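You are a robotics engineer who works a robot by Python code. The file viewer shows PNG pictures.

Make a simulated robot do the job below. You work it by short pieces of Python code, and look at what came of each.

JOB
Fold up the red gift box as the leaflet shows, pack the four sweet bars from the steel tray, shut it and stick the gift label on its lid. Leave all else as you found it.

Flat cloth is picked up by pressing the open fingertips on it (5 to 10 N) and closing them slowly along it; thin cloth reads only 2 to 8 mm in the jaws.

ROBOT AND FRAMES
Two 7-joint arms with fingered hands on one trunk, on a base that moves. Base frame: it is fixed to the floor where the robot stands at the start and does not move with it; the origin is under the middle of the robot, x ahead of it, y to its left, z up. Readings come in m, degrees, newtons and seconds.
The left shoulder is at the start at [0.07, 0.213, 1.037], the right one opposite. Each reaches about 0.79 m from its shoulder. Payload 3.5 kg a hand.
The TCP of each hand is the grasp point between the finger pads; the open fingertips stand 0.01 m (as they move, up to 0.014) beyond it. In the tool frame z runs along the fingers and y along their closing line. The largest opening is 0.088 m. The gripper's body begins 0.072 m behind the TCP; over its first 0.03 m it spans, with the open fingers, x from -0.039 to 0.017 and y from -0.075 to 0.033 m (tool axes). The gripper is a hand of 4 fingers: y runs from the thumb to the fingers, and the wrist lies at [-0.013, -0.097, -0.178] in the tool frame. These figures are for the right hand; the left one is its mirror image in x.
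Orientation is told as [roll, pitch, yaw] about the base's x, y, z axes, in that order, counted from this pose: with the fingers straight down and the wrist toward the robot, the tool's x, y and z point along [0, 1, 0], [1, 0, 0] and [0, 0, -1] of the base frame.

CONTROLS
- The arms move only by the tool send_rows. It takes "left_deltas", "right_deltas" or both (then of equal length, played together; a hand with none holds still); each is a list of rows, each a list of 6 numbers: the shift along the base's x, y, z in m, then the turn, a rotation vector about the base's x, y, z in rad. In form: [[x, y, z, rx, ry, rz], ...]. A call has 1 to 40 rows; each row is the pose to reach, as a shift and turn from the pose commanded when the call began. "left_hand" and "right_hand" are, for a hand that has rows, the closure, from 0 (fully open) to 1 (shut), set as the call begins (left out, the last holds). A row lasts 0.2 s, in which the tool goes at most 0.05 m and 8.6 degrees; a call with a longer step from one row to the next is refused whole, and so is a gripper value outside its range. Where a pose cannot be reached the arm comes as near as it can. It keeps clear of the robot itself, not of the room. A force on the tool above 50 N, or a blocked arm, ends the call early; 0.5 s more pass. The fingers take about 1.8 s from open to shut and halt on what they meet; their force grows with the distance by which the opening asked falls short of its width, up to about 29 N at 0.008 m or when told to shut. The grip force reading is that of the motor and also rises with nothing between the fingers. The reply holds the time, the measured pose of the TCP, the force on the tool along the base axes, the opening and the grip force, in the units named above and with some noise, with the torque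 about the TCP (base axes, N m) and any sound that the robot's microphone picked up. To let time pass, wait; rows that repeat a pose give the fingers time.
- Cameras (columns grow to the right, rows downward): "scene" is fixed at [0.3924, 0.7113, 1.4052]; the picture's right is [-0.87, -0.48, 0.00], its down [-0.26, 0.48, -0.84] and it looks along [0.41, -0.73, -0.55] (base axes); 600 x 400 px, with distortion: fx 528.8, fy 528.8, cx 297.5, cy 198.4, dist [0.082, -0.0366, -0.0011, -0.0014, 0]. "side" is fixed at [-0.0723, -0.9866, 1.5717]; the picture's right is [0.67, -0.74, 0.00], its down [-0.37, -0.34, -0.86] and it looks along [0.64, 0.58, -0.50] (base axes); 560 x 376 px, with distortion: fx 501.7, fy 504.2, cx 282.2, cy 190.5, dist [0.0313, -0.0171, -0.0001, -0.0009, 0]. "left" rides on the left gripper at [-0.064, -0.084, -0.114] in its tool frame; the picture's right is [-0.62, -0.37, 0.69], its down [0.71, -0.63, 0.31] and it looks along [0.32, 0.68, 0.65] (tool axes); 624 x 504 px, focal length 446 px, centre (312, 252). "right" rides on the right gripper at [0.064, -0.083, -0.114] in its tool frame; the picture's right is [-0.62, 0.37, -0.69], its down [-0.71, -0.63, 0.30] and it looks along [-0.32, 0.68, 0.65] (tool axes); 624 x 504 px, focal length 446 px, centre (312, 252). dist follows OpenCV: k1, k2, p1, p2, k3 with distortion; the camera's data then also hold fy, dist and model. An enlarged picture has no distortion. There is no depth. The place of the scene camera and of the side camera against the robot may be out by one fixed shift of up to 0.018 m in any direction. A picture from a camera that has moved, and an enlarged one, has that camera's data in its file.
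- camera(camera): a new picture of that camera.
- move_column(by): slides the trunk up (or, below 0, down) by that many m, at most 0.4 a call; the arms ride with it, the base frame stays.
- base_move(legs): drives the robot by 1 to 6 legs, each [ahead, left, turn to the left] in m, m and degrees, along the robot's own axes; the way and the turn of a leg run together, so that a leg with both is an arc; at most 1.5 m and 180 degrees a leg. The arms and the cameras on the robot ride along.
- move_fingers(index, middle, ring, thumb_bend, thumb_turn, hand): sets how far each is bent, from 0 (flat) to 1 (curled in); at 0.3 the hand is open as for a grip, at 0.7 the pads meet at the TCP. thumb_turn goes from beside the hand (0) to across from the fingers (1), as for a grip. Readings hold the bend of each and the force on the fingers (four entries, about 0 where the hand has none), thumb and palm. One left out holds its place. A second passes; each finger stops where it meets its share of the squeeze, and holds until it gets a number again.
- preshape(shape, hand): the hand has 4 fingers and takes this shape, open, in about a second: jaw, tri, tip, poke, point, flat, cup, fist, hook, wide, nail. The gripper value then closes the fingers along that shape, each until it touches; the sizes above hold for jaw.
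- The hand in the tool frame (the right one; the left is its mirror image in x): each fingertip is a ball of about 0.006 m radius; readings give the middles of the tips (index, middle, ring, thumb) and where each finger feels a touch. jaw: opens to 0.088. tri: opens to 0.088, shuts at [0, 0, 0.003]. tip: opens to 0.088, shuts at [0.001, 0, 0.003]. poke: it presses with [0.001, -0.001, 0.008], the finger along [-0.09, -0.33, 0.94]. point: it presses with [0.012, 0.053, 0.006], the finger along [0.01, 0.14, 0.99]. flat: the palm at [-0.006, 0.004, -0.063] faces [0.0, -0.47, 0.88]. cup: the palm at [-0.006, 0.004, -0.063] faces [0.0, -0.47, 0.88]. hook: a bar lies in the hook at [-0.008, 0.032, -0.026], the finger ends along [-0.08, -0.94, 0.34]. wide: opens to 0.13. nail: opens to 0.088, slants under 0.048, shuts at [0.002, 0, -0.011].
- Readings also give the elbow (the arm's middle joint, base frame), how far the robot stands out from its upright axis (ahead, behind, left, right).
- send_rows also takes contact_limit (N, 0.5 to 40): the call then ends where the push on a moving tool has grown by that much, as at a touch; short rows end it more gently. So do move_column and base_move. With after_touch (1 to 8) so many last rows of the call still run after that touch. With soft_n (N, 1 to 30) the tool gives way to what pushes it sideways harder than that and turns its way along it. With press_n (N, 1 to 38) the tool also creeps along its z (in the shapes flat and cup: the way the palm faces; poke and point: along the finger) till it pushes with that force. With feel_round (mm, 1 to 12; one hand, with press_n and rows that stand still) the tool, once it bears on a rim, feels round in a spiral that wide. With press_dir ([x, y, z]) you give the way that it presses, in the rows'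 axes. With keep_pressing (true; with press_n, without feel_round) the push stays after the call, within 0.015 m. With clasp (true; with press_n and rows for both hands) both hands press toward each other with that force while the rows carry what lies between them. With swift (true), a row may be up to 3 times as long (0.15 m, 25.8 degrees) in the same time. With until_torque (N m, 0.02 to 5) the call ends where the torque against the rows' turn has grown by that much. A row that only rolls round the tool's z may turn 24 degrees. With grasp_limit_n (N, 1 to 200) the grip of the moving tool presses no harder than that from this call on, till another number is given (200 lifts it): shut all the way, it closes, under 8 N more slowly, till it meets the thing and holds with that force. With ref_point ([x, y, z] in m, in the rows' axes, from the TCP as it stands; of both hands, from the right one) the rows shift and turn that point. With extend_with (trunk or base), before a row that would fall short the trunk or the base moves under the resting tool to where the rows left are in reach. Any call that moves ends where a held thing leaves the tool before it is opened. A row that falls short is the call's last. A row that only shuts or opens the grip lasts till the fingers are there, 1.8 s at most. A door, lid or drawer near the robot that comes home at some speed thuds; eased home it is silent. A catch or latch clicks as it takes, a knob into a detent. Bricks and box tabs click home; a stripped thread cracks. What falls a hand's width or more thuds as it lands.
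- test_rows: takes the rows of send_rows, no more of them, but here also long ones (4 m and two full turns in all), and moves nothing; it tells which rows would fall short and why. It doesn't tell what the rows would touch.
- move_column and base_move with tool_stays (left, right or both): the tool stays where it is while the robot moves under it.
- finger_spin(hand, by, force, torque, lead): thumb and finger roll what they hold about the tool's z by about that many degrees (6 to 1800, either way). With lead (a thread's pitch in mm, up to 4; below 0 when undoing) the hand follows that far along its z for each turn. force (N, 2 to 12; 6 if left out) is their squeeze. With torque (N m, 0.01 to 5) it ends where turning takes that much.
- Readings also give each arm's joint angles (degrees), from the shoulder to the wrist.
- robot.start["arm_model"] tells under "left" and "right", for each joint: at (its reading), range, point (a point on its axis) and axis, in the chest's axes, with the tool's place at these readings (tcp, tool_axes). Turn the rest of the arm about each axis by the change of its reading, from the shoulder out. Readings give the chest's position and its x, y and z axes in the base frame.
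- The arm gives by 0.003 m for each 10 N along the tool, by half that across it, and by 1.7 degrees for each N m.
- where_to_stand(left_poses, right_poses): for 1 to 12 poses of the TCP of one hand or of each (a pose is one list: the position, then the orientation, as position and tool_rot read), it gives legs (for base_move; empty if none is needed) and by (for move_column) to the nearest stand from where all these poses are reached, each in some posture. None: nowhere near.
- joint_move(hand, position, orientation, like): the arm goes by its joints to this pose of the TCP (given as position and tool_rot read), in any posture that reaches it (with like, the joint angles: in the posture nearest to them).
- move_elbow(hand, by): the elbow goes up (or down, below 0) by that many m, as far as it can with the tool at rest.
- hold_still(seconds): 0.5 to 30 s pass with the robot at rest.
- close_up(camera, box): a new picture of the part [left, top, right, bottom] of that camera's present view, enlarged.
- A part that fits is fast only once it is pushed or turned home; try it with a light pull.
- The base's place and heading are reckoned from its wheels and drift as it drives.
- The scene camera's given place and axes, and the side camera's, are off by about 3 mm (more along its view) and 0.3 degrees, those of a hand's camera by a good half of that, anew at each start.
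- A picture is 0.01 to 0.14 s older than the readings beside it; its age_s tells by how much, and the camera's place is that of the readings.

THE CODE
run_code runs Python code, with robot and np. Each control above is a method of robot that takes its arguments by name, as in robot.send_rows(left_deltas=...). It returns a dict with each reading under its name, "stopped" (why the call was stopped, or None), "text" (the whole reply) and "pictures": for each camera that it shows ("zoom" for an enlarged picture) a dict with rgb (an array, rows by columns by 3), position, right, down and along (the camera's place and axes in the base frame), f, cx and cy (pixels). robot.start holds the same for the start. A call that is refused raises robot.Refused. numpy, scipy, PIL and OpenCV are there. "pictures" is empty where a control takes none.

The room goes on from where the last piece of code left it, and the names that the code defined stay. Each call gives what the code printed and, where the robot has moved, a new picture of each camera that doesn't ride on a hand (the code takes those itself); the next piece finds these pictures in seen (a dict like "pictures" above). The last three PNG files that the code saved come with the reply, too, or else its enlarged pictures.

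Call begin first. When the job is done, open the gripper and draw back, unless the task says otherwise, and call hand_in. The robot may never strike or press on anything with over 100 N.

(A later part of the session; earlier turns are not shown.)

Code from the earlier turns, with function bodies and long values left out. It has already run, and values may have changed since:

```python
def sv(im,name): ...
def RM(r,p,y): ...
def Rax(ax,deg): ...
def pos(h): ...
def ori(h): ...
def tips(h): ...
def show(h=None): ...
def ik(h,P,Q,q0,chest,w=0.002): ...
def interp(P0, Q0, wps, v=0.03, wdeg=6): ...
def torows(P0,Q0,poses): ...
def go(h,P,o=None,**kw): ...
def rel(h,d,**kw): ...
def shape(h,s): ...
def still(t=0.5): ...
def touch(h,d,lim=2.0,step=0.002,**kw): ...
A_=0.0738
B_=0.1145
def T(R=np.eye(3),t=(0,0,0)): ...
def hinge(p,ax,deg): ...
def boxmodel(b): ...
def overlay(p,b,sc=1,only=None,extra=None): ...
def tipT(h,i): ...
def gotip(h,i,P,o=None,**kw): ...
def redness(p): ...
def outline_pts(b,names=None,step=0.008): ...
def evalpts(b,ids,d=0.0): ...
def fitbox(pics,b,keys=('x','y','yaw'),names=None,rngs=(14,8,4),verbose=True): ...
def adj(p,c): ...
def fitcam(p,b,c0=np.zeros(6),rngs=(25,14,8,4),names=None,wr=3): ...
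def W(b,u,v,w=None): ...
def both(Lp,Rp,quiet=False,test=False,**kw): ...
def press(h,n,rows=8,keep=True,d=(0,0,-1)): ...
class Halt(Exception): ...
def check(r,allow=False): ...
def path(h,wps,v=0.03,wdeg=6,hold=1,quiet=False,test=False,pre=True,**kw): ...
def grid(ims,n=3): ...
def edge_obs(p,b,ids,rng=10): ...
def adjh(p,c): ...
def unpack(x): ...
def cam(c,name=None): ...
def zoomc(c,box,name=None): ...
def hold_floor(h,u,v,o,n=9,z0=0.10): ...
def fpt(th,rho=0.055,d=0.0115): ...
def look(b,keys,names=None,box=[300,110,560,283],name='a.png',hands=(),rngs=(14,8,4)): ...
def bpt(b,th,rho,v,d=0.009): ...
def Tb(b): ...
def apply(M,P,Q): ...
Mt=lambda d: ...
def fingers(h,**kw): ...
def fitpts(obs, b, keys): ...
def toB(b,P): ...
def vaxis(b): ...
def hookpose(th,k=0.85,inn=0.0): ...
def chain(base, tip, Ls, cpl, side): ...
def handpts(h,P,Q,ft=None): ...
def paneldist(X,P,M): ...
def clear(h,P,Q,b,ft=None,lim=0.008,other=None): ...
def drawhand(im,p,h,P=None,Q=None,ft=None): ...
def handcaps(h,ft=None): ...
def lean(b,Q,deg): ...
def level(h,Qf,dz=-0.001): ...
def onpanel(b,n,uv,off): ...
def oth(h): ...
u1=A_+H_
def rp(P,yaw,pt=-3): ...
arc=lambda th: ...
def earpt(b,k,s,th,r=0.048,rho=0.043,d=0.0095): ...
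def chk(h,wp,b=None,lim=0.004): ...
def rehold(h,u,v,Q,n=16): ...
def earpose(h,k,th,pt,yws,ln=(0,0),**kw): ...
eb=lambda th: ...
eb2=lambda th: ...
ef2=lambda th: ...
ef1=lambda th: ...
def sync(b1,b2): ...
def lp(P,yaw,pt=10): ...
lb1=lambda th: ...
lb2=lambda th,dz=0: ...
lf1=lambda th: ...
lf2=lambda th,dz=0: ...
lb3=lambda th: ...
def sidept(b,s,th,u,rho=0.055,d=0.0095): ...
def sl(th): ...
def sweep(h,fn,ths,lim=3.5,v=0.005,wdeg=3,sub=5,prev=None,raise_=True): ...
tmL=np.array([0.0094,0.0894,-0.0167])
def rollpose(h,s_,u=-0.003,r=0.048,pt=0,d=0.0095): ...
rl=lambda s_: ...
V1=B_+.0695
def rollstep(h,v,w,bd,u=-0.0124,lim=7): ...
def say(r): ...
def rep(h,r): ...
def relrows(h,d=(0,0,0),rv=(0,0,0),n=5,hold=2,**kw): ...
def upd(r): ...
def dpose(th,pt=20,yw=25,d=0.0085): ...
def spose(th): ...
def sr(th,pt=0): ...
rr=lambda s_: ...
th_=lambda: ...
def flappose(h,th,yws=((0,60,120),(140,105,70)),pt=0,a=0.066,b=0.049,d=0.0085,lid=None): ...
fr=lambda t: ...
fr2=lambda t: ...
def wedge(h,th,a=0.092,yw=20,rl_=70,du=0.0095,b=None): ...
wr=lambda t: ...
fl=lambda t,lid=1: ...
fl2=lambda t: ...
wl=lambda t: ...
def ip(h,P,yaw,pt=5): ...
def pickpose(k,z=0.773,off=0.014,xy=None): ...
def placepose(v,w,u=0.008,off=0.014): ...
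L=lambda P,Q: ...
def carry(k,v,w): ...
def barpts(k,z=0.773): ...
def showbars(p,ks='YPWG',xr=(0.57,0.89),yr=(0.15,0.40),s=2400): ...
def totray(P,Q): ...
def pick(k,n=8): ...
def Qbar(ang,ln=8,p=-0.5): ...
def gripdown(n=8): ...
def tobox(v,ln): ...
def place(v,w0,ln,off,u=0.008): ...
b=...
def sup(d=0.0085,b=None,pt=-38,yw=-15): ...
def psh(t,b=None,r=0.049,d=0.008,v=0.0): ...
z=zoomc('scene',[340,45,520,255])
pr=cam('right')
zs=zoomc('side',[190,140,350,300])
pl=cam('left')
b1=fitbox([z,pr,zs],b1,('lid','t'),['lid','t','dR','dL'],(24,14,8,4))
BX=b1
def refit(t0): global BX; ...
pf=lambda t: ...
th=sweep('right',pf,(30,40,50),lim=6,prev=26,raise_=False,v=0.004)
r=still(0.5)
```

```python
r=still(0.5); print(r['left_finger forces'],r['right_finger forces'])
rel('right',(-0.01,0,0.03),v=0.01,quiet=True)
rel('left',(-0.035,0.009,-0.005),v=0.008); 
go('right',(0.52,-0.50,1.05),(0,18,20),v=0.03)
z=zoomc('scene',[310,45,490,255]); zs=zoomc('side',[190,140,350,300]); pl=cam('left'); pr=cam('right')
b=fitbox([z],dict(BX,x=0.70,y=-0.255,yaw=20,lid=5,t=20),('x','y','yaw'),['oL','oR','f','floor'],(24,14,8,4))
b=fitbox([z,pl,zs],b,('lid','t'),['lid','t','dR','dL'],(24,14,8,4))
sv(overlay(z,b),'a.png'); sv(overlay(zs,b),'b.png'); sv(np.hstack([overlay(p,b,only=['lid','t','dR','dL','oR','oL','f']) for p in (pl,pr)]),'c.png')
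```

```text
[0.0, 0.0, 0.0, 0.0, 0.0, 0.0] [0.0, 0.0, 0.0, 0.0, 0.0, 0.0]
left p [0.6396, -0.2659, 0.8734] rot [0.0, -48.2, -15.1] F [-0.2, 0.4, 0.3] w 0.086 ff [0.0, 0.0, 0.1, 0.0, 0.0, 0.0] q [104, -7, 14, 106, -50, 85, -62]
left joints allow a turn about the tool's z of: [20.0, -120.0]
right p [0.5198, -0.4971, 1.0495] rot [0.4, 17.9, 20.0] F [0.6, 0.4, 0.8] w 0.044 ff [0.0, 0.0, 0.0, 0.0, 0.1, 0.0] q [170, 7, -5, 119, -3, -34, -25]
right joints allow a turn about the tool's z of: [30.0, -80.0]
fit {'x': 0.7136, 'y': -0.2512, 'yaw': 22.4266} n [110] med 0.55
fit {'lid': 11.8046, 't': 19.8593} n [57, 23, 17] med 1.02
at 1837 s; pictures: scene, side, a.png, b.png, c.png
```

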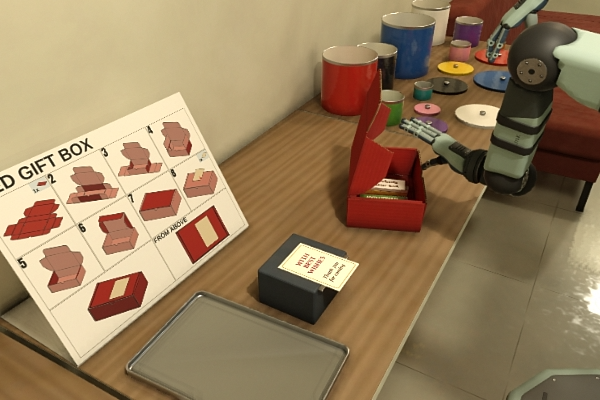

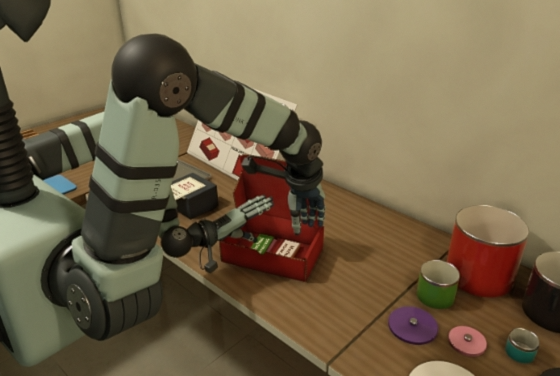

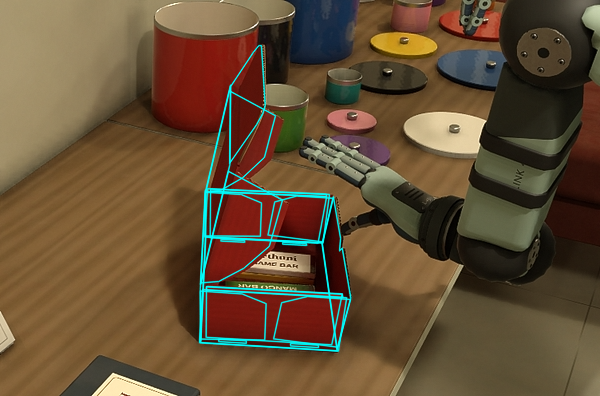

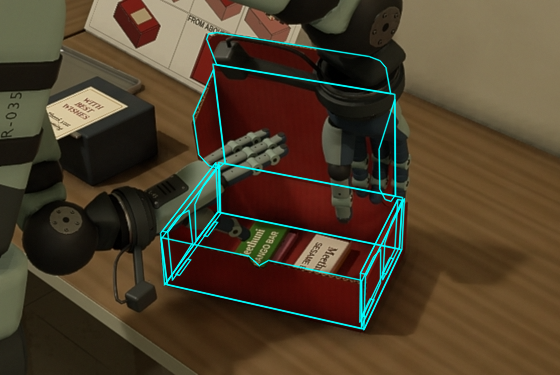

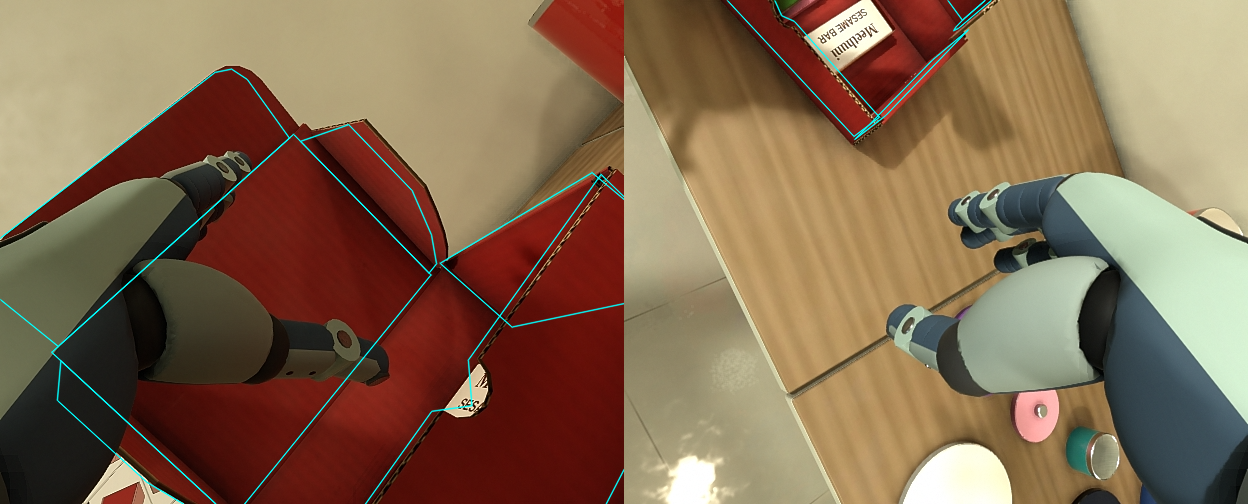

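```python
bh=fitbox([pl,pr],dict(b,y=b['y']-0.006),('x','y','yaw'),['oR','f','floor','iR'],(14,8,4))
BX=dict(b,x=(b['x']+bh['x'])/2,y=bh['y'],yaw=(b['yaw']+bh['yaw'])/2); print(BX['x'],BX['y'],BX['yaw'])
path('left',[(pos('left')+[-0.07,0.02,0.02],None),(np.array([0.53,-0.12,0.91]),RM(0,0,-10))],v=0.025)
for h in('left','right'):
    shape(h,'jaw'); upd(robot.send_rows(**{h+'_deltas':[[0]*6]*3,h+'_hand':0}))
def hk(h,b,u,w,v=0.075):
    sg=1 if h=='left' else -1; Q=RM(0,3,b['yaw']-sg*15); return W(b,u,sg*v,w)-Q@np.array([sg*0.009,0.05,0.003]),Q
for h in('left','right'):
    wp=[hk(h,BX,-0.052,0.11),hk(h,BX,-0.052,0.05)]; chk(h,wp,lim=0.008); path(h,wp,test=True)
BT=dict(BX,x=0.64,y=-0.265,yaw=0)
print(clear('left',*hk('left',BT,-0.066,0.05),BT,other=handpts('right',*hk('right',BT,-0.066,0.05))))
```

```text
fit {'x': 0.7102, 'y': -0.2576, 'yaw': 21.0442} n [22, 80] med 0.31
0.7118921454529952 -0.2576305217484935 21.735381918249878
left p [0.531, -0.1189, 0.9091] rot [-0.5, 0.2, -9.9] F [-0.5, 0.7, 0.0] w 0.0859 ff [0.1, 0.0, 0.0, 0.1, 0.0, 0.0] q [109, 45, 73, 133, 69, 28, -15]
left joints allow a turn about the tool's z of: [190.0, -220.0]
every row is in reach
every row is in reach
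indextip-f:1 index-f:3 middletip-f:5
at 1847 s; pictures: scene, side
```

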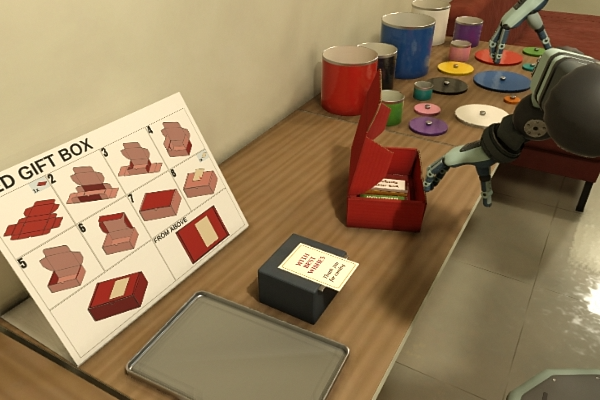

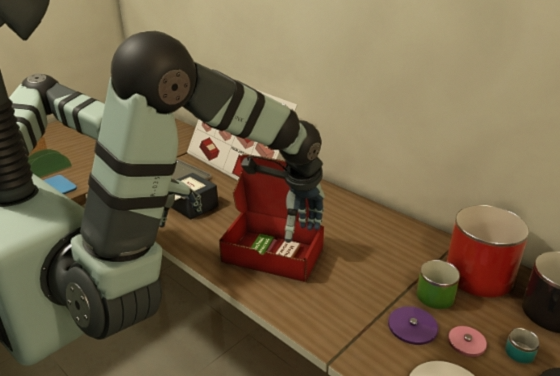

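```python
for h in('right','left'):
    r=path(h,[hk(h,BX,-0.052,0.11,0.07),hk(h,BX,-0.052,0.048,0.07)],v=0.02,contact_limit=3); assert not r['stopped']
Lp=[];Rp=[]
for s in np.linspace(0,1,5)[1:]:
    Lp.append(hk('left',BX,-0.052-0.015*s,0.048,0.07)); Rp.append(hk('right',BX,-0.052-0.015*s,0.048,0.07))
for s in np.linspace(0,1,33)[1:]:
    bb=dict(BX,**{k:BX[k]+(BT[k]-BX[k])*s for k in('x','y','yaw')})
    Lp.append(hk('left',bb,-0.067,0.048,0.07)); Rp.append(hk('right',bb,-0.067,0.048,0.07))
Lp+=Lp[-1:]*2; Rp+=Rp[-1:]*2
both(Lp,Rp,test=True)
r=both(Lp,Rp,contact_limit=4)
z=zoomc('scene',[330,45,510,255]); pl=cam('left'); pr=cam('right')
b=fitbox([z],BT,('x','y','yaw'),['oL','oR','floor'],(24,14,8,4))
sv(overlay(z,b),'a.png'); sv(np.hstack([overlay(p,b,only=['lid','t','dR','dL','oR','oL','f']) for p in (pl,pr)]),'c.png')
```

```text
right p [0.6424, -0.3677, 0.8147] rot [0.0, 3.4, 36.7] F [0.2, 0.4, 0.6] w 0.0812 ff [0.0, 0.1, 0.0, 0.1, 0.1, 0.0] q [119, 1, 6, 95, -13, 3, -34]
right joints allow a turn about the tool's z of: [110.0, -100.0]
left p [0.5886, -0.2284, 0.8138] rot [0.3, 2.8, 6.4] F [-0.1, 0.1, 0.3] w 0.0827 ff [0.1, 0.0, 0.1, 0.1, 0.0, 0.0] q [104, 6, 58, 101, 64, 26, 11]
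left joints allow a turn about the tool's z of: [260.0, -60.0]
every row is in reach
left fingertips at the last pose, as now bent (base frame): [[0.568, -0.206, 0.809], [0.572, -0.192, 0.808], [0.576, -0.179, 0.811], [0.473, -0.176, 0.815]]
right fingertips at the last pose, as now bent (base frame): [[0.569, -0.321, 0.81], [0.574, -0.334, 0.808], [0.577, -0.347, 0.812], [0.475, -0.351, 0.815]]
left p [0.5215, -0.1888, 0.8145] rot [-0.1, 2.9, -14.9] F [-0.1, -0.1, 0.2] w 0.0827 ff [0.1, 0.1, 0.1, 0.0, 0.1, 0.0] q [107, 22, 53, 123, 50, 36, -12]
right p [0.5225, -0.3369, 0.8139] rot [-0.2, 2.9, 14.7] F [0.6, 0.3, -0.6] w 0.082 ff [0.0, 0.0, 0.0, 0.0, 0.1, 0.0] q [129, -10, 19, 125, 12, 30, 5]
left joints allow a turn about the tool's z of: [180.0, -50.0] | right joints allow a turn about the tool's z of: [20.0, -180.0]
fit {'x': 0.6647, 'y': -0.2691, 'yaw': 18.052} n [32] med 1.32
at 1878 s; pictures: scene, side, a.png, c.png
```

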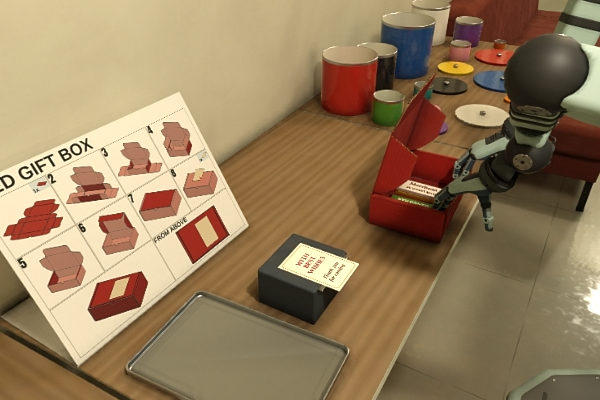

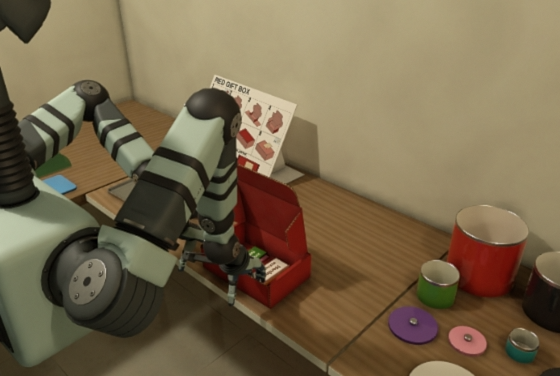

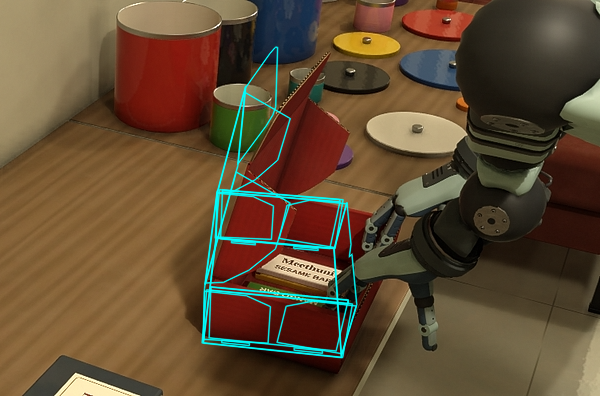

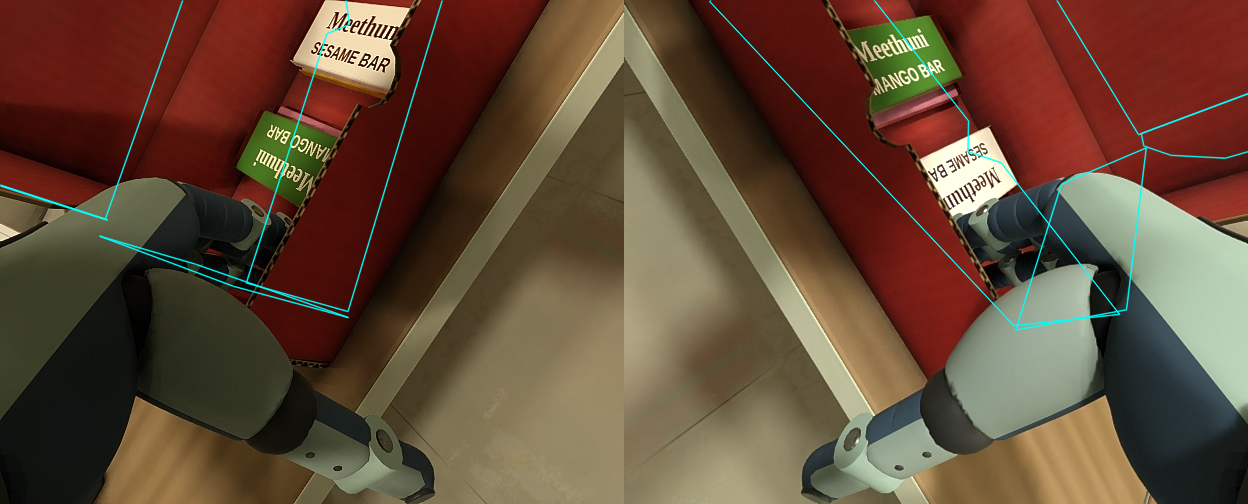

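```python
for h in('left','right'):
    sg=1 if h=='left' else -1
    path(h,[(pos(h)+[0.008,0,0],None),(pos(h)+[0.008,0,0.06],None),(pos(h)+[-0.02,sg*0.09,0.09],None)],v=0.015,quiet=True,contact_limit=3)
z=zoomc('scene',[340,55,520,255]); zs=zoomc('side',[190,140,350,300]); pl=cam('left'); pr=cam('right')
bh=fitbox([pl,pr],BT,('x','y','yaw'),['oL','oR','floor','f'],(10,6,3))
bs=fitbox([z],BT,('x','y','yaw'),['oL','floor'],(10,6,3))
bs=fitbox([z,zs],dict(bs,lid=14,t=18),('lid','t'),['lid','t','dR','dL'],(14,8,4))
bh=dict(bh,lid=bs['lid'],t=bs['t'])
sv(overlay(z,bs),'a.png'); sv(overlay(zs,bs),'b.png'); sv(np.hstack([overlay(p,bh,only=['lid','t','dR','dL','oR','oL','f']) for p in (pl,pr)]),'c.png')
```

```text
fit {'x': 0.7328, 'y': -0.2694, 'yaw': -1.7425} n [36, 10] med 0.64
fit {'x': 0.6305, 'y': -0.2675, 'yaw': 0.578} n [20] med 0.15
fit {'lid': 14.6277, 't': 9.8521} n [63, 36] med 0.85
at 1893 s; pictures: scene, side, a.png, b.png, c.png
```

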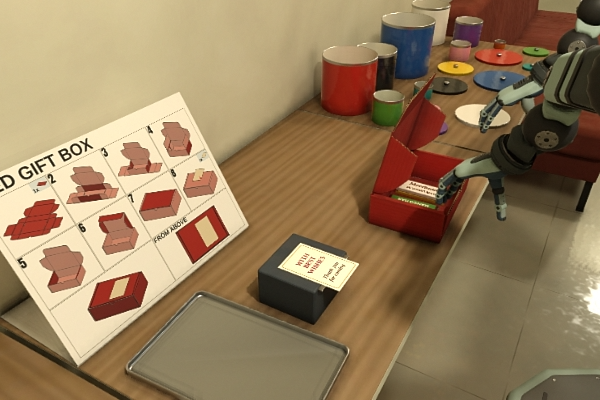

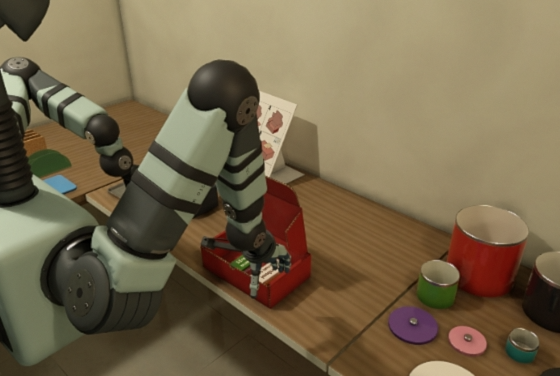

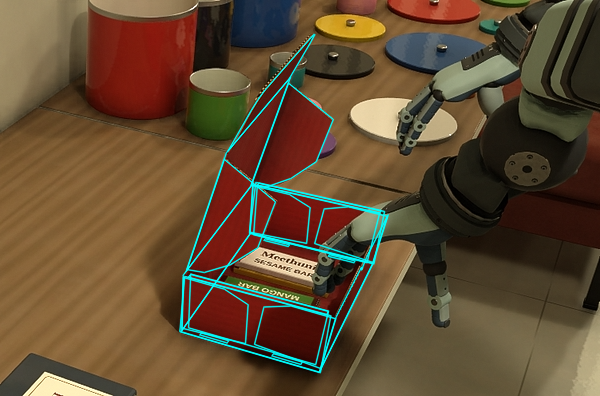

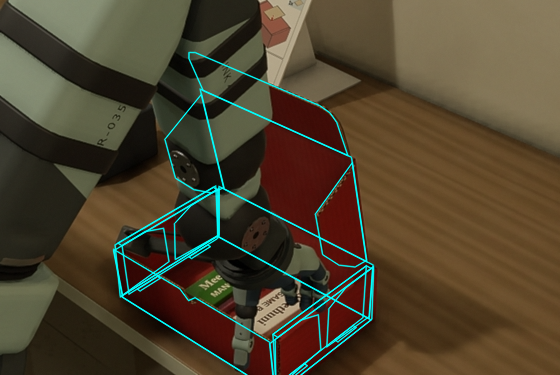

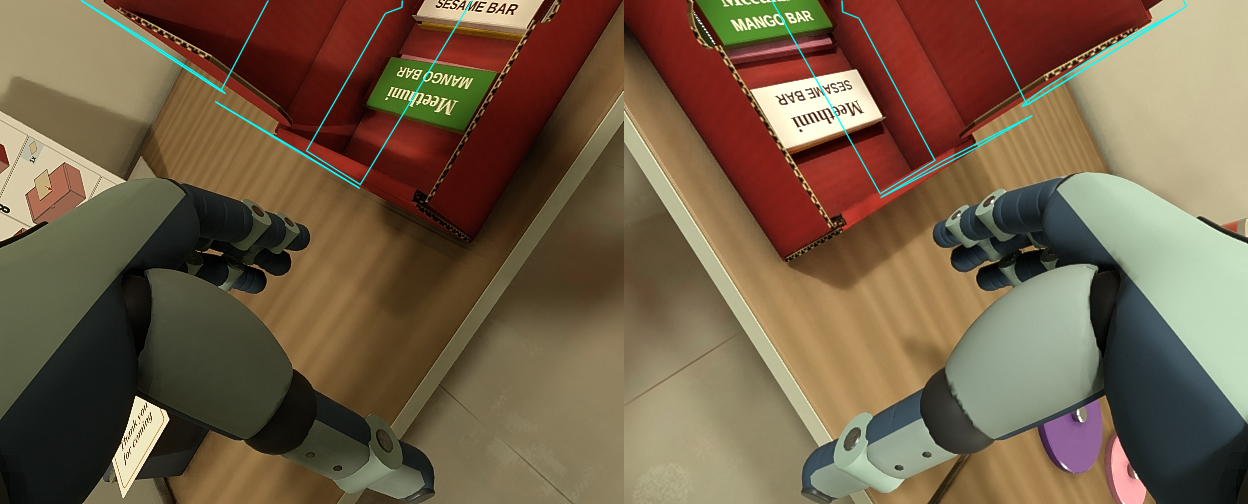

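```python
bh=fitpts([(pl,'floor',(-A_,B_),472,241),(pr,'floor',(-A_,-B_),165,262),(pl,'oL',(0.075,V1),278,130),(pr,'oR',(0.075,-V1),351,143),(pl,'oL',(-0.075,V1),419,203),(pr,'oR',(-0.075,-V1),217,228)],bs,('x','y','yaw'))
bh=dict(bh,lid=bs['lid'],t=bs['t']); sync(bh,bs); BX=bh
go('right',(0.50,-0.55,0.95),(0,15,20),v=0.03,quiet=True)
fingers('left',index=0,middle=0,ring=0); still(1.0); fingers('left',thumb_bend=0.68); r=still(1.5); print(r['left_fingertips'])
def lidpush(l,pt=-28,yw=-12,a=0.126): 
    Q=RM(0,pt,yw+BX['yaw']); P=onpanel(dict(BX,lid=l),'lid',(u1+a,-0.004),0.0078); return P-Q@tmL,Q
P0,Q0=lidpush(24)
wp=[(P0+[-0.03,0.06,0],RM(0,-15,-20)),(P0+[-0.01,0,0],Q0),(P0,Q0)]
chk('left',wp,lim=0.008); path('left',wp+[lidpush(-12)],test=True)
```

```text
{'x': 0.6264, 'y': -0.2707, 'yaw': 0.7576} [ 1.6 -0.3 -6.1 -0.5 -5.1  3.3  3.1  1.1 -0.7  0.   0.7  0.5]
[[-0.0101, 0.0822, -0.0214], [0.0091, 0.0892, -0.0175], [0.0272, 0.0825, -0.02], [-0.0027, -0.0095, 0.002]]
[ 0.523 -0.15   0.897] middletip-dL:6
[ 0.528 -0.16   0.896] ringtip-dL:5
[ 0.532 -0.17   0.894] ringtip-dL:0
[ 0.536 -0.18   0.893] ringtip-dL:7
every row is in reach
at 1902 s; pictures: scene, side
```

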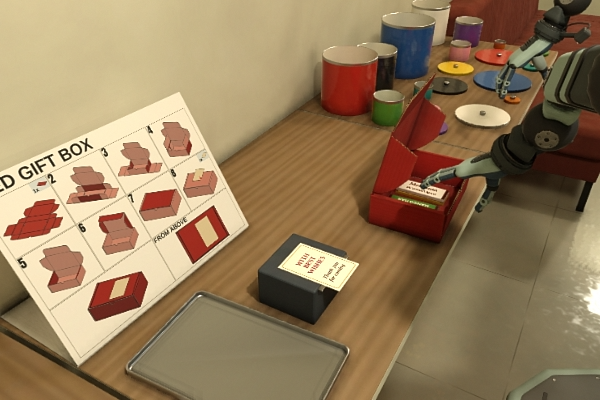

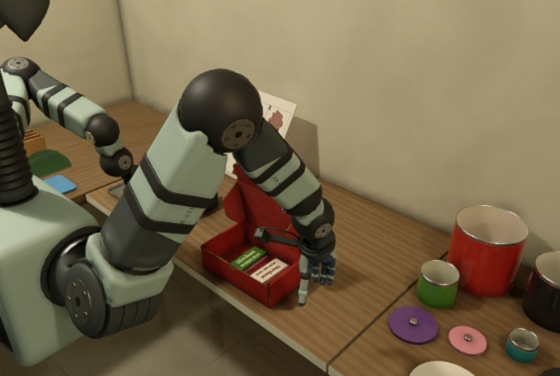

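```python
wp=[(np.array([0.50,-0.22,0.895]),RM(0,0,-20)),(P0+[-0.03,0.02,0],RM(0,-15,-15)),(P0+[-0.01,0,0],Q0),(P0,Q0)]
chk('left',wp,lim=0.008)
if path('left',wp+[lidpush(-12)],test=True):
    r=path('left',wp,v=0.018,contact_limit=4); assert not r['stopped']
    th=sweep('left',lidpush,(14,6,-2,-9,-14),lim=3,prev=24,raise_=False,v=0.004)
    path('left',[lidpush(0),lidpush(15)],v=0.01,quiet=True)
    z=zoomc('scene',[340,45,520,255]); zs=zoomc('side',[190,140,350,300]); pl=cam('left')
    b=fitbox([z],BX,('x','y','yaw'),['oL','floor','oR'],(10,6,3))
    b=fitbox([z],dict(b,lid=-4,t=10),('lid','t'),['lid','t','dR','dL'],(14,8,4))
    sv(overlay(z,b),'a.png'); sv(overlay(zs,b),'b.png'); sv(overlay(pl,b,only=['lid','t','dR','dL','oR','oL','f']),'c.png')
```

```text
every row is in reach
left p [0.5824, -0.27, 0.8904] rot [-0.1, -28.1, -11.2] F [-0.1, -0.1, 0.4] w 0.0856 ff [0.0, 0.1, 0.0, 0.1, 0.0, 0.1] q [115, -7, 49, 119, 70, 58, 33]
left joints allow a turn about the tool's z of: [0.0, -20.0]
14:0.1 6:0.9 -2:0.8 LIMIT True
fit {'x': 0.623, 'y': -0.2646, 'yaw': -3.9708} n [17] med 0.08
fit {'lid': -4.0296, 't': 10.0} n [13] med 1.26
at 1922 s; pictures: scene, side, a.png, b.png, c.png
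```

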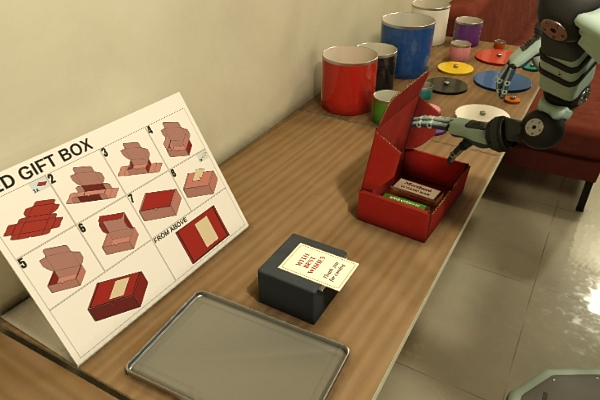

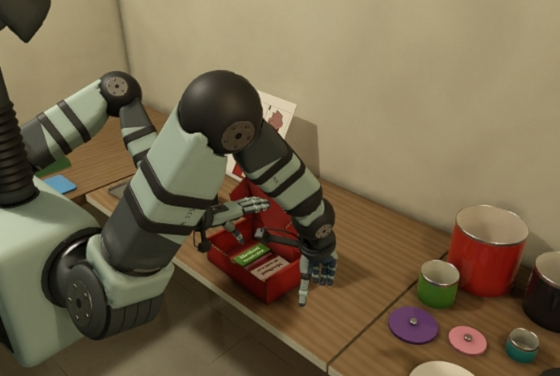

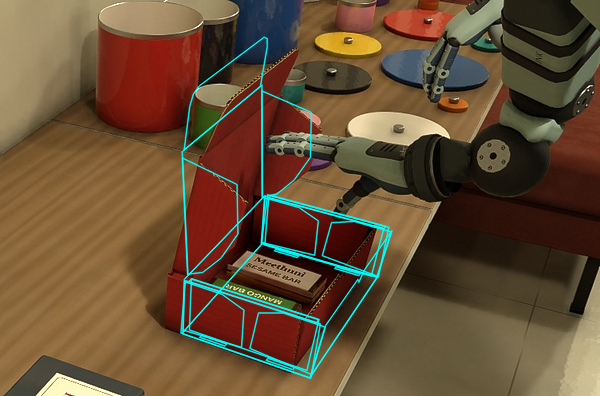

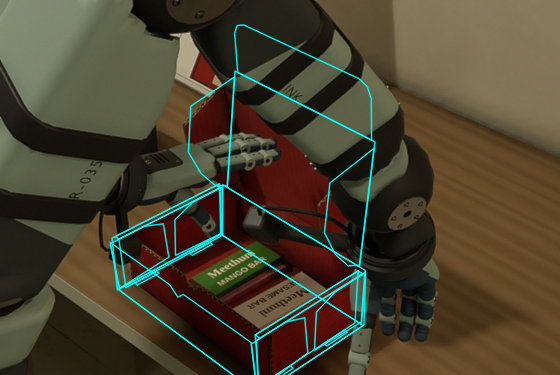

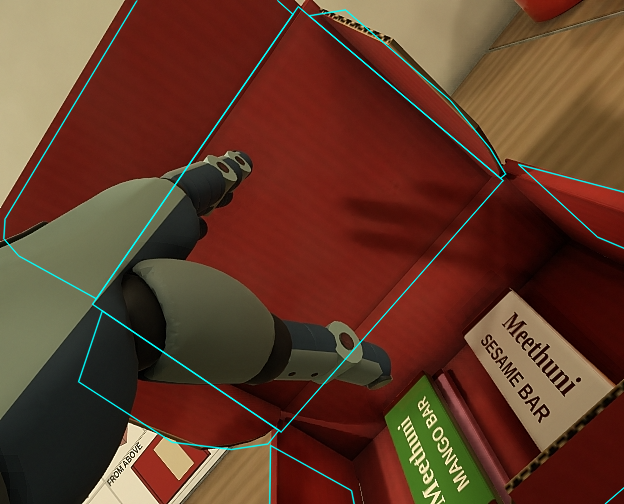

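```python
path('left',[(pos('left')+[-0.07,0.02,0.0],RM(0,-15,-15)),(np.array([0.47,-0.05,0.97]),RM(0,-10,-25)),(np.array([0.46,0.05,1.02]),RM(0,-15,-25))],v=0.025)
r=upd(robot.joint_move(hand='left',position=[0.49,0.05,1.03],orientation=[0,-30,-25],like=[95,30,60,110,-10,55,-67])); show('left'); print(r['left_elbow'])
z=zoomc('scene',[340,45,520,255]); zs=zoomc('side',[190,140,350,300]); pr=cam('right')
sv(z['rgb'],'a.png'); sv(zs['rgb'],'b.png'); sv(pr['rgb'],'c.png')
```

```text
left hand would fall short: row 7, 8, 9, 10, 11, 12, 13, 14, 15, 16, 17, 18, 19 (row 7: joint 4 at its end (1 is at the shoulder); short by 0.016 m and 1.0 degrees; another posture of the arm reaches the last pose; with extend_with the robot looks for a place from which the rows are in reach)
left fingertips at the last pose, as now bent (base frame): [[0.523, 0.011, 1.062], [0.538, 0.025, 1.059], [0.539, 0.045, 1.061], [0.445, 0.054, 1.01]]
Traceback (most recent call last):
  File "code213", line 1, in <module>
    path('left',[(pos('left')+[-0.07,0.02,0.0],RM(0,-15,-15)),(np.array([0.47,-0.05,0.97]),RM(0,-10,-25)),(np.array([0.46,0.05,1.02]),RM(0,-15,-25))],v=0.025)
    ~~~~^^^^^^^^^^^^^^^^^^^^^^^^^^^^^^^^^^^^^^^^^^^^^^^^^^^^^^^^^^^^^^^^^^^^^^^^^^^^^^^^^^^^^^^^^^^^^^^^^^^^^^^^^^^^^^^^^^^^^^^^^^^^^^^^^^^^^^^^^^^^^^^^^^^^^^
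  File "code23", line 14, in path
    if not ok: print(rr['text']); raise Halt('not reachable')
                                  ^^^^^^^^^^^^^^^^^^^^^^^^^^^
Halt: not reachable
at 1924 s; pictures: scene, side
```

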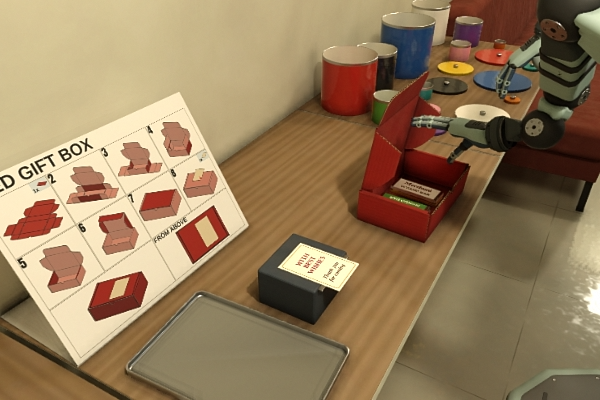

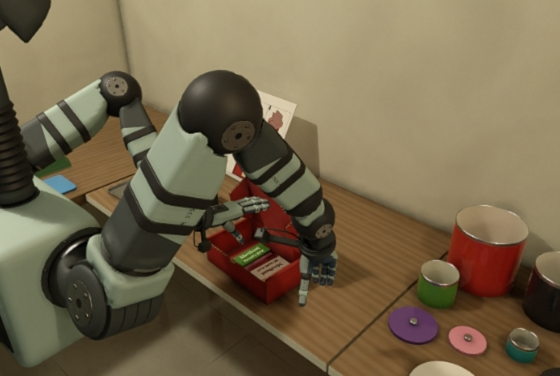

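```python
r=upd(robot.base_move(legs=[[-0.07,0,0]])); print(r['robot x, y, heading'])
path('left',[(pos('left')+[-0.02,0.02,0.0],RM(0,-15,-15)),(np.array([0.49,-0.08,0.96]),RM(0,-10,-25)),(np.array([0.53,0.06,1.02]),RM(0,-15,-25))],v=0.025)
r=upd(robot.joint_move(hand='left',position=[0.56,0.06,1.03],orientation=[0,-30,-20],like=[90,25,55,105,-10,55,-67])); show('left'); print(r['left_elbow'])
z=zoomc('scene',[340,45,520,255]); zs=zoomc('side',[190,140,350,300]); pr=cam('right')
sv(z['rgb'],'a.png'); sv(zs['rgb'],'b.png'); sv(pr['rgb'],'c.png')
```

```text
[0.0206, -0.264, 0.2]
left p [0.5286, 0.0601, 1.0216] rot [-0.3, -15.1, -24.9] F [-0.8, -0.2, -0.2] w 0.0878 ff [0.0, 0.0, 0.0, 0.0, 0.1, 0.0] q [155, 77, 35, 113, 42, -6, -76]
left joints allow a turn about the tool's z of: [190.0, -260.0]
left p [0.5607, 0.0594, 1.0305] rot [-0.2, -30.1, -19.6] F [0.1, 0.4, 0.2] w 0.0878 ff [0.0, 0.1, 0.0, 0.1, 0.0, 0.0] q [151, 84, 34, 116, 26, 6, -80]
[0.1334, 0.2412, 1.1541]
at 1934 s; pictures: scene, side, a.png, b.png, c.png
```

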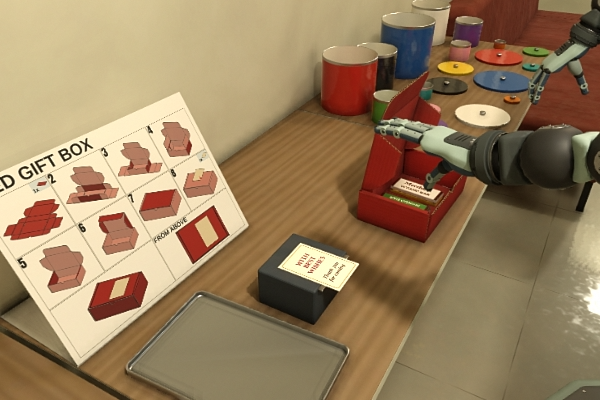

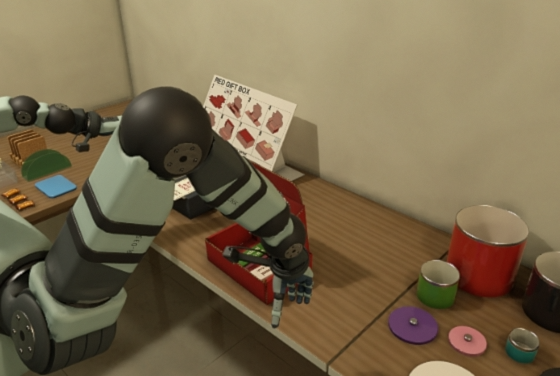

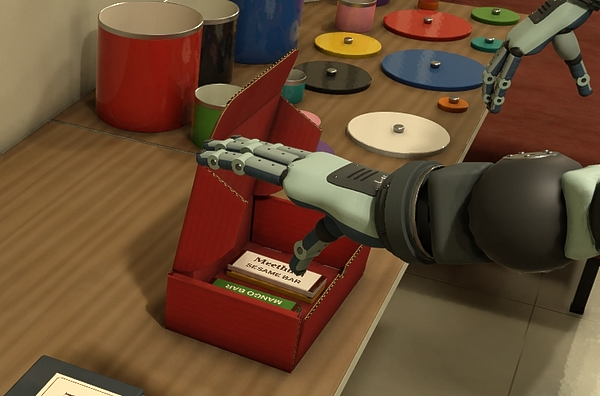

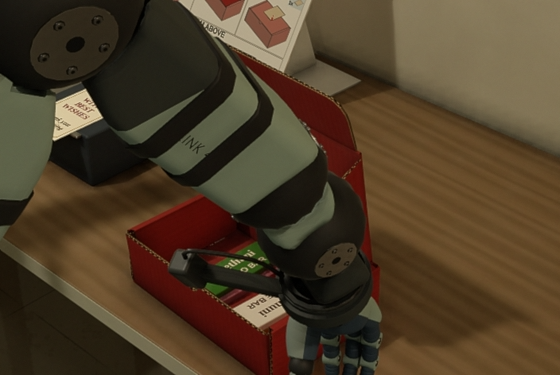

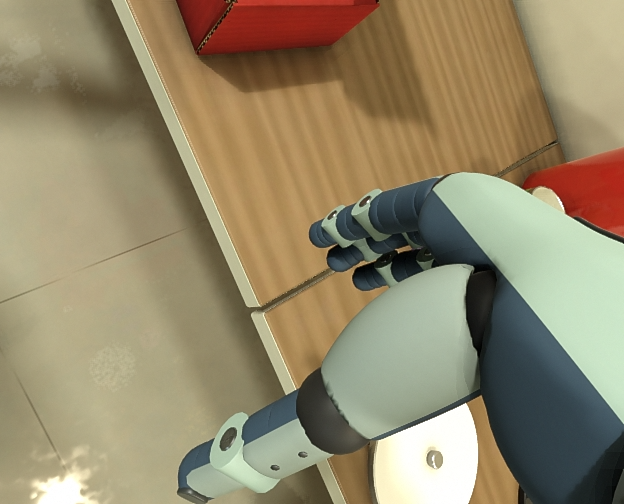

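```python
bs=fitpts([(z,'floor',(-A_,B_+.0015),292,371),(z,'floor',(A_,B_+.0015),166,327),(z,'oL',(0.075,V1),168,274),(z,'oL',(-0.075,V1),300,313)],dict(BX,yaw=-8),('x','y','yaw'))
bs=fitbox([z],bs,('x','y','yaw'),['oL','floor','f'],(6,3))
bs=fitbox([z],dict(bs,lid=12,t=10),('lid','t'),['lid','t','dR','dL'],(14,8,4))
bh=fitpts([(pr,'floor',(-A_,-B_-.0015),197,54),(pr,'floor',(A_,-B_-.0015),332,44)],bs,('x','y','yaw'))
sv(overlay(z,bs),'a.png')
BX=dict(bs,x=bh['x'],y=bh['y']); sync(BX,bs)
upd(robot.send_rows(right_deltas=[[0]*6]*4,right_hand=0.5))
Qs=lean(BX,RM(0,0,90+BX['yaw']),12)
wp=[(W(BX,-0.07,-0.17,0.13),lean(BX,RM(0,0,70),8)),(W(BX,-0.055,-0.111,0.11),Qs)]
chk('right',wp+[(W(BX,-0.043,-0.111,0.045),Qs)],lim=0.008)
r=path('right',wp,v=0.025,contact_limit=4)
pr=cam('right'); b2=fitbox([pr],BX,('x','y','yaw'),['oR','iR','f','floor','oL','iL'],(8,4)); sv(overlay(pr,b2,only=['oR','iR','f','floor','lid','dR']),'b.png')
```

```text
{'x': 0.6447, 'y': -0.2689, 'yaw': -3.3089} [-0.8 -1.2 -1.   0.   0.5 -0.2  1.6  2.4]
fit {'x': 0.6416, 'y': -0.2635, 'yaw': -4.7899} n [60] med 0.09
fit {'lid': 12.4935, 't': 8.7886} n [55] med 0.3
{'x': 0.6439, 'y': -0.2668, 'yaw': -5.0237} [ 0.6 -0.2 -1.2  0.3]
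right p [0.5806, -0.3723, 0.8715] rot [-12.3, -0.1, 85.1] F [0.3, 0.1, 0.2] w 0.0438 ff [0.0, 0.0, 0.0, 0.0, 0.0, 0.0] q [122, 13, 9, 89, -25, -22, -84]
right joints allow a turn about the tool's z of: [190.0, -150.0]
fit {'x': 0.6427, 'y': -0.2676, 'yaw': -5.1575} n [130] med 0.21
at 1949 s; pictures: scene, side, a.png, b.png
```

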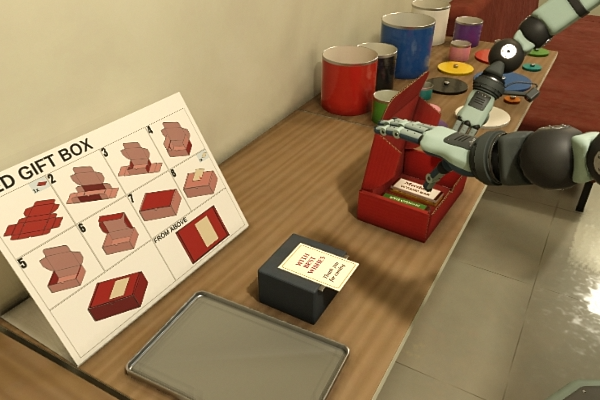

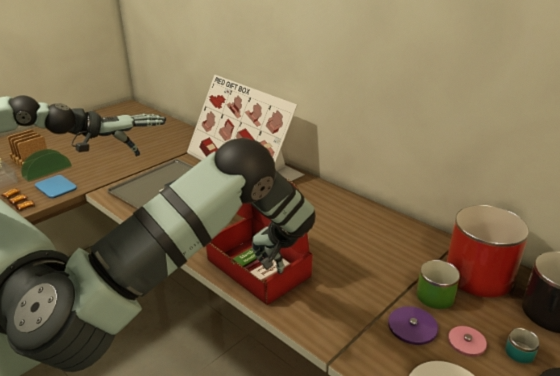

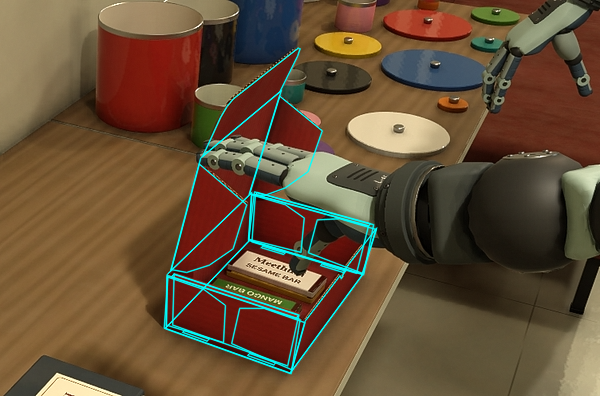

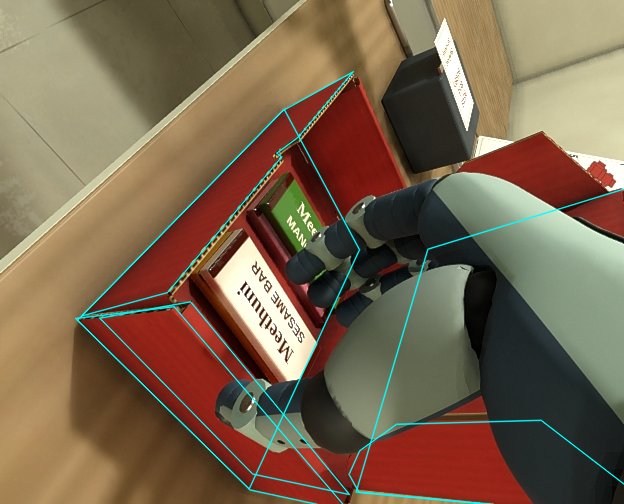

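```python
BX=b2
r=go('right',W(BX,-0.043,-0.1112,0.052),lean(BX,RM(0,0,90+BX['yaw']),12),v=0.01,contact_limit=3); assert not r['stopped']
r=upd(robot.send_rows(right_deltas=[[0]*6]*10,right_hand=1.0,grasp_limit_n=16)); print(r['right_gripper_width'],r['right_finger forces'],r['right_ft_force'])
r=press('right',6)
def lidpush(l,pt=-30,yw=-14,a=0.124): 
    Q=RM(0,pt,yw+BX['yaw']); P=onpanel(dict(BX,lid=l),'lid',(u1+a,0.012),0.0078); return P-Q@tmL,Q
P0,Q0=lidpush(24)
wp=[(np.array([0.50,-0.05,0.96]),RM(0,-25,-25)),(P0+[-0.075,0.05,0],RM(0,-28,-22)),(P0+[-0.05,0.005,0],Q0),(P0,Q0)]
chk('left',wp,lim=0.008); path('left',wp+[lidpush(-14)],test=True)
print(clear('left',*lidpush(-14),dict(BX,lid=-14),other=oth('right')))
```

```text
right p [0.5894, -0.3757, 0.8113] rot [-12.0, 0.0, 85.1] F [0.0, 0.5, -0.2] w 0.0438 ff [0.0, 0.1, 0.0, 0.0, 0.0, 0.1] q [112, 12, 10, 81, -26, -20, -86]
right joints allow a turn about the tool's z of: [180.0, -170.0]
0.0058 [7.9, 3.2, 2.9, 0.0, 13.6, 0.1] [-0.1, 0.5, 0.6]
right p [0.5901, -0.3759, 0.8109] rot [-12.2, -0.2, 85.3] F [-2.8, -0.3, 4.7] w 0.0058 ff [8.9, 3.4, 2.9, 0.1, 15.7, 0.1] q [112, 12, 10, 80, -26, -20, -86]
right joints allow a turn about the tool's z of: [180.0, -170.0]
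every row is in reach
middletip-lid:1 ringtip-lid:4
at 1957 s; pictures: scene, side
```

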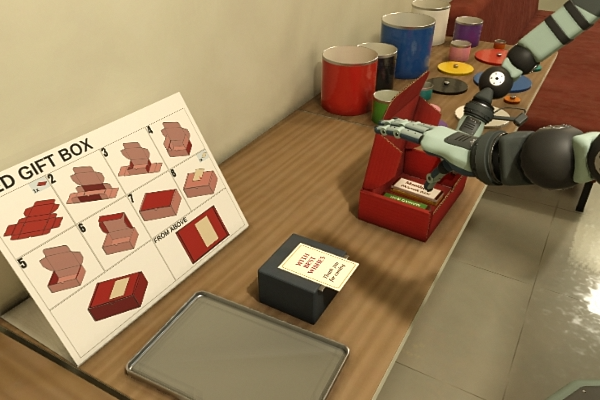

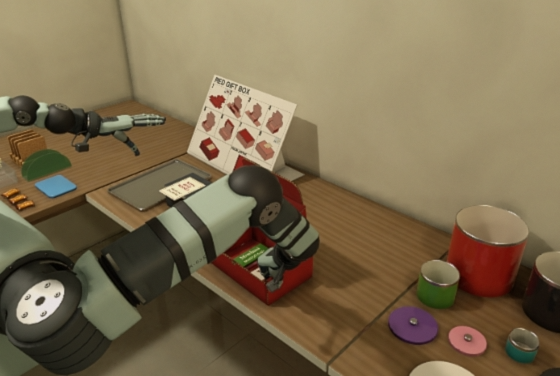

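```python
r=path('left',wp,v=0.02,contact_limit=4); assert not r['stopped']
th=sweep('left',lidpush,(12,2,-8,-16),lim=4,prev=24,raise_=False,v=0.004)
path('left',[lidpush(0),lidpush(15)],v=0.01,quiet=True)
z=zoomc('scene',[340,45,520,255]); pl=cam('left')
b=fitbox([z],BX,('x','y','yaw'),['oL','floor','f'],(10,6,3))
b=fitbox([z,pl],dict(b,lid=-5,t=9),('lid','t'),['lid','t','dR','dL'],(20,14,8,4))
sv(overlay(z,b),'a.png'); sv(overlay(pl,b,only=['lid','t','dR','dL','oR','oL','f']),'c.png'); show()
```

```text
left p [0.6004, -0.2437, 0.885] rot [0.1, -29.9, -19.7] F [0.1, 0.1, -0.4] w 0.0878 ff [0.0, 0.1, 0.1, 0.1, 0.0, 0.0] q [100, 26, 54, 108, 7, 52, -57]
left joints allow a turn about the tool's z of: [170.0, -90.0]
12:0.1 2:0.6 -8:1.1 -16:1.0
fit {'x': 0.6457, 'y': -0.2749, 'yaw': -5.4324} n [21] med 0.25
fit {'lid': -4.9153, 't': 2.3716} n [48, 15] med 0.57
left p [0.6178, -0.2453, 0.8913] rot [0.1, -29.5, -19.2] F [-1.3, -0.1, 0.0] w 0.0881 ff [0.0, 0.0, 0.0, 0.0, 0.0, 0.0] q [100, 25, 56, 104, 10, 49, -56]
right p [0.5891, -0.3754, 0.8099] rot [-12.0, 0.0, 85.1] F [-1.9, -0.2, 4.8] w 0.0065 ff [9.5, 3.3, 2.4, 0.0, 15.2, 0.0] q [111, 12, 10, 80, -26, -20, -86]
left joints allow a turn about the tool's z of: [180.0, -100.0]
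at 1984 s; pictures: scene, side, a.png, c.png
```

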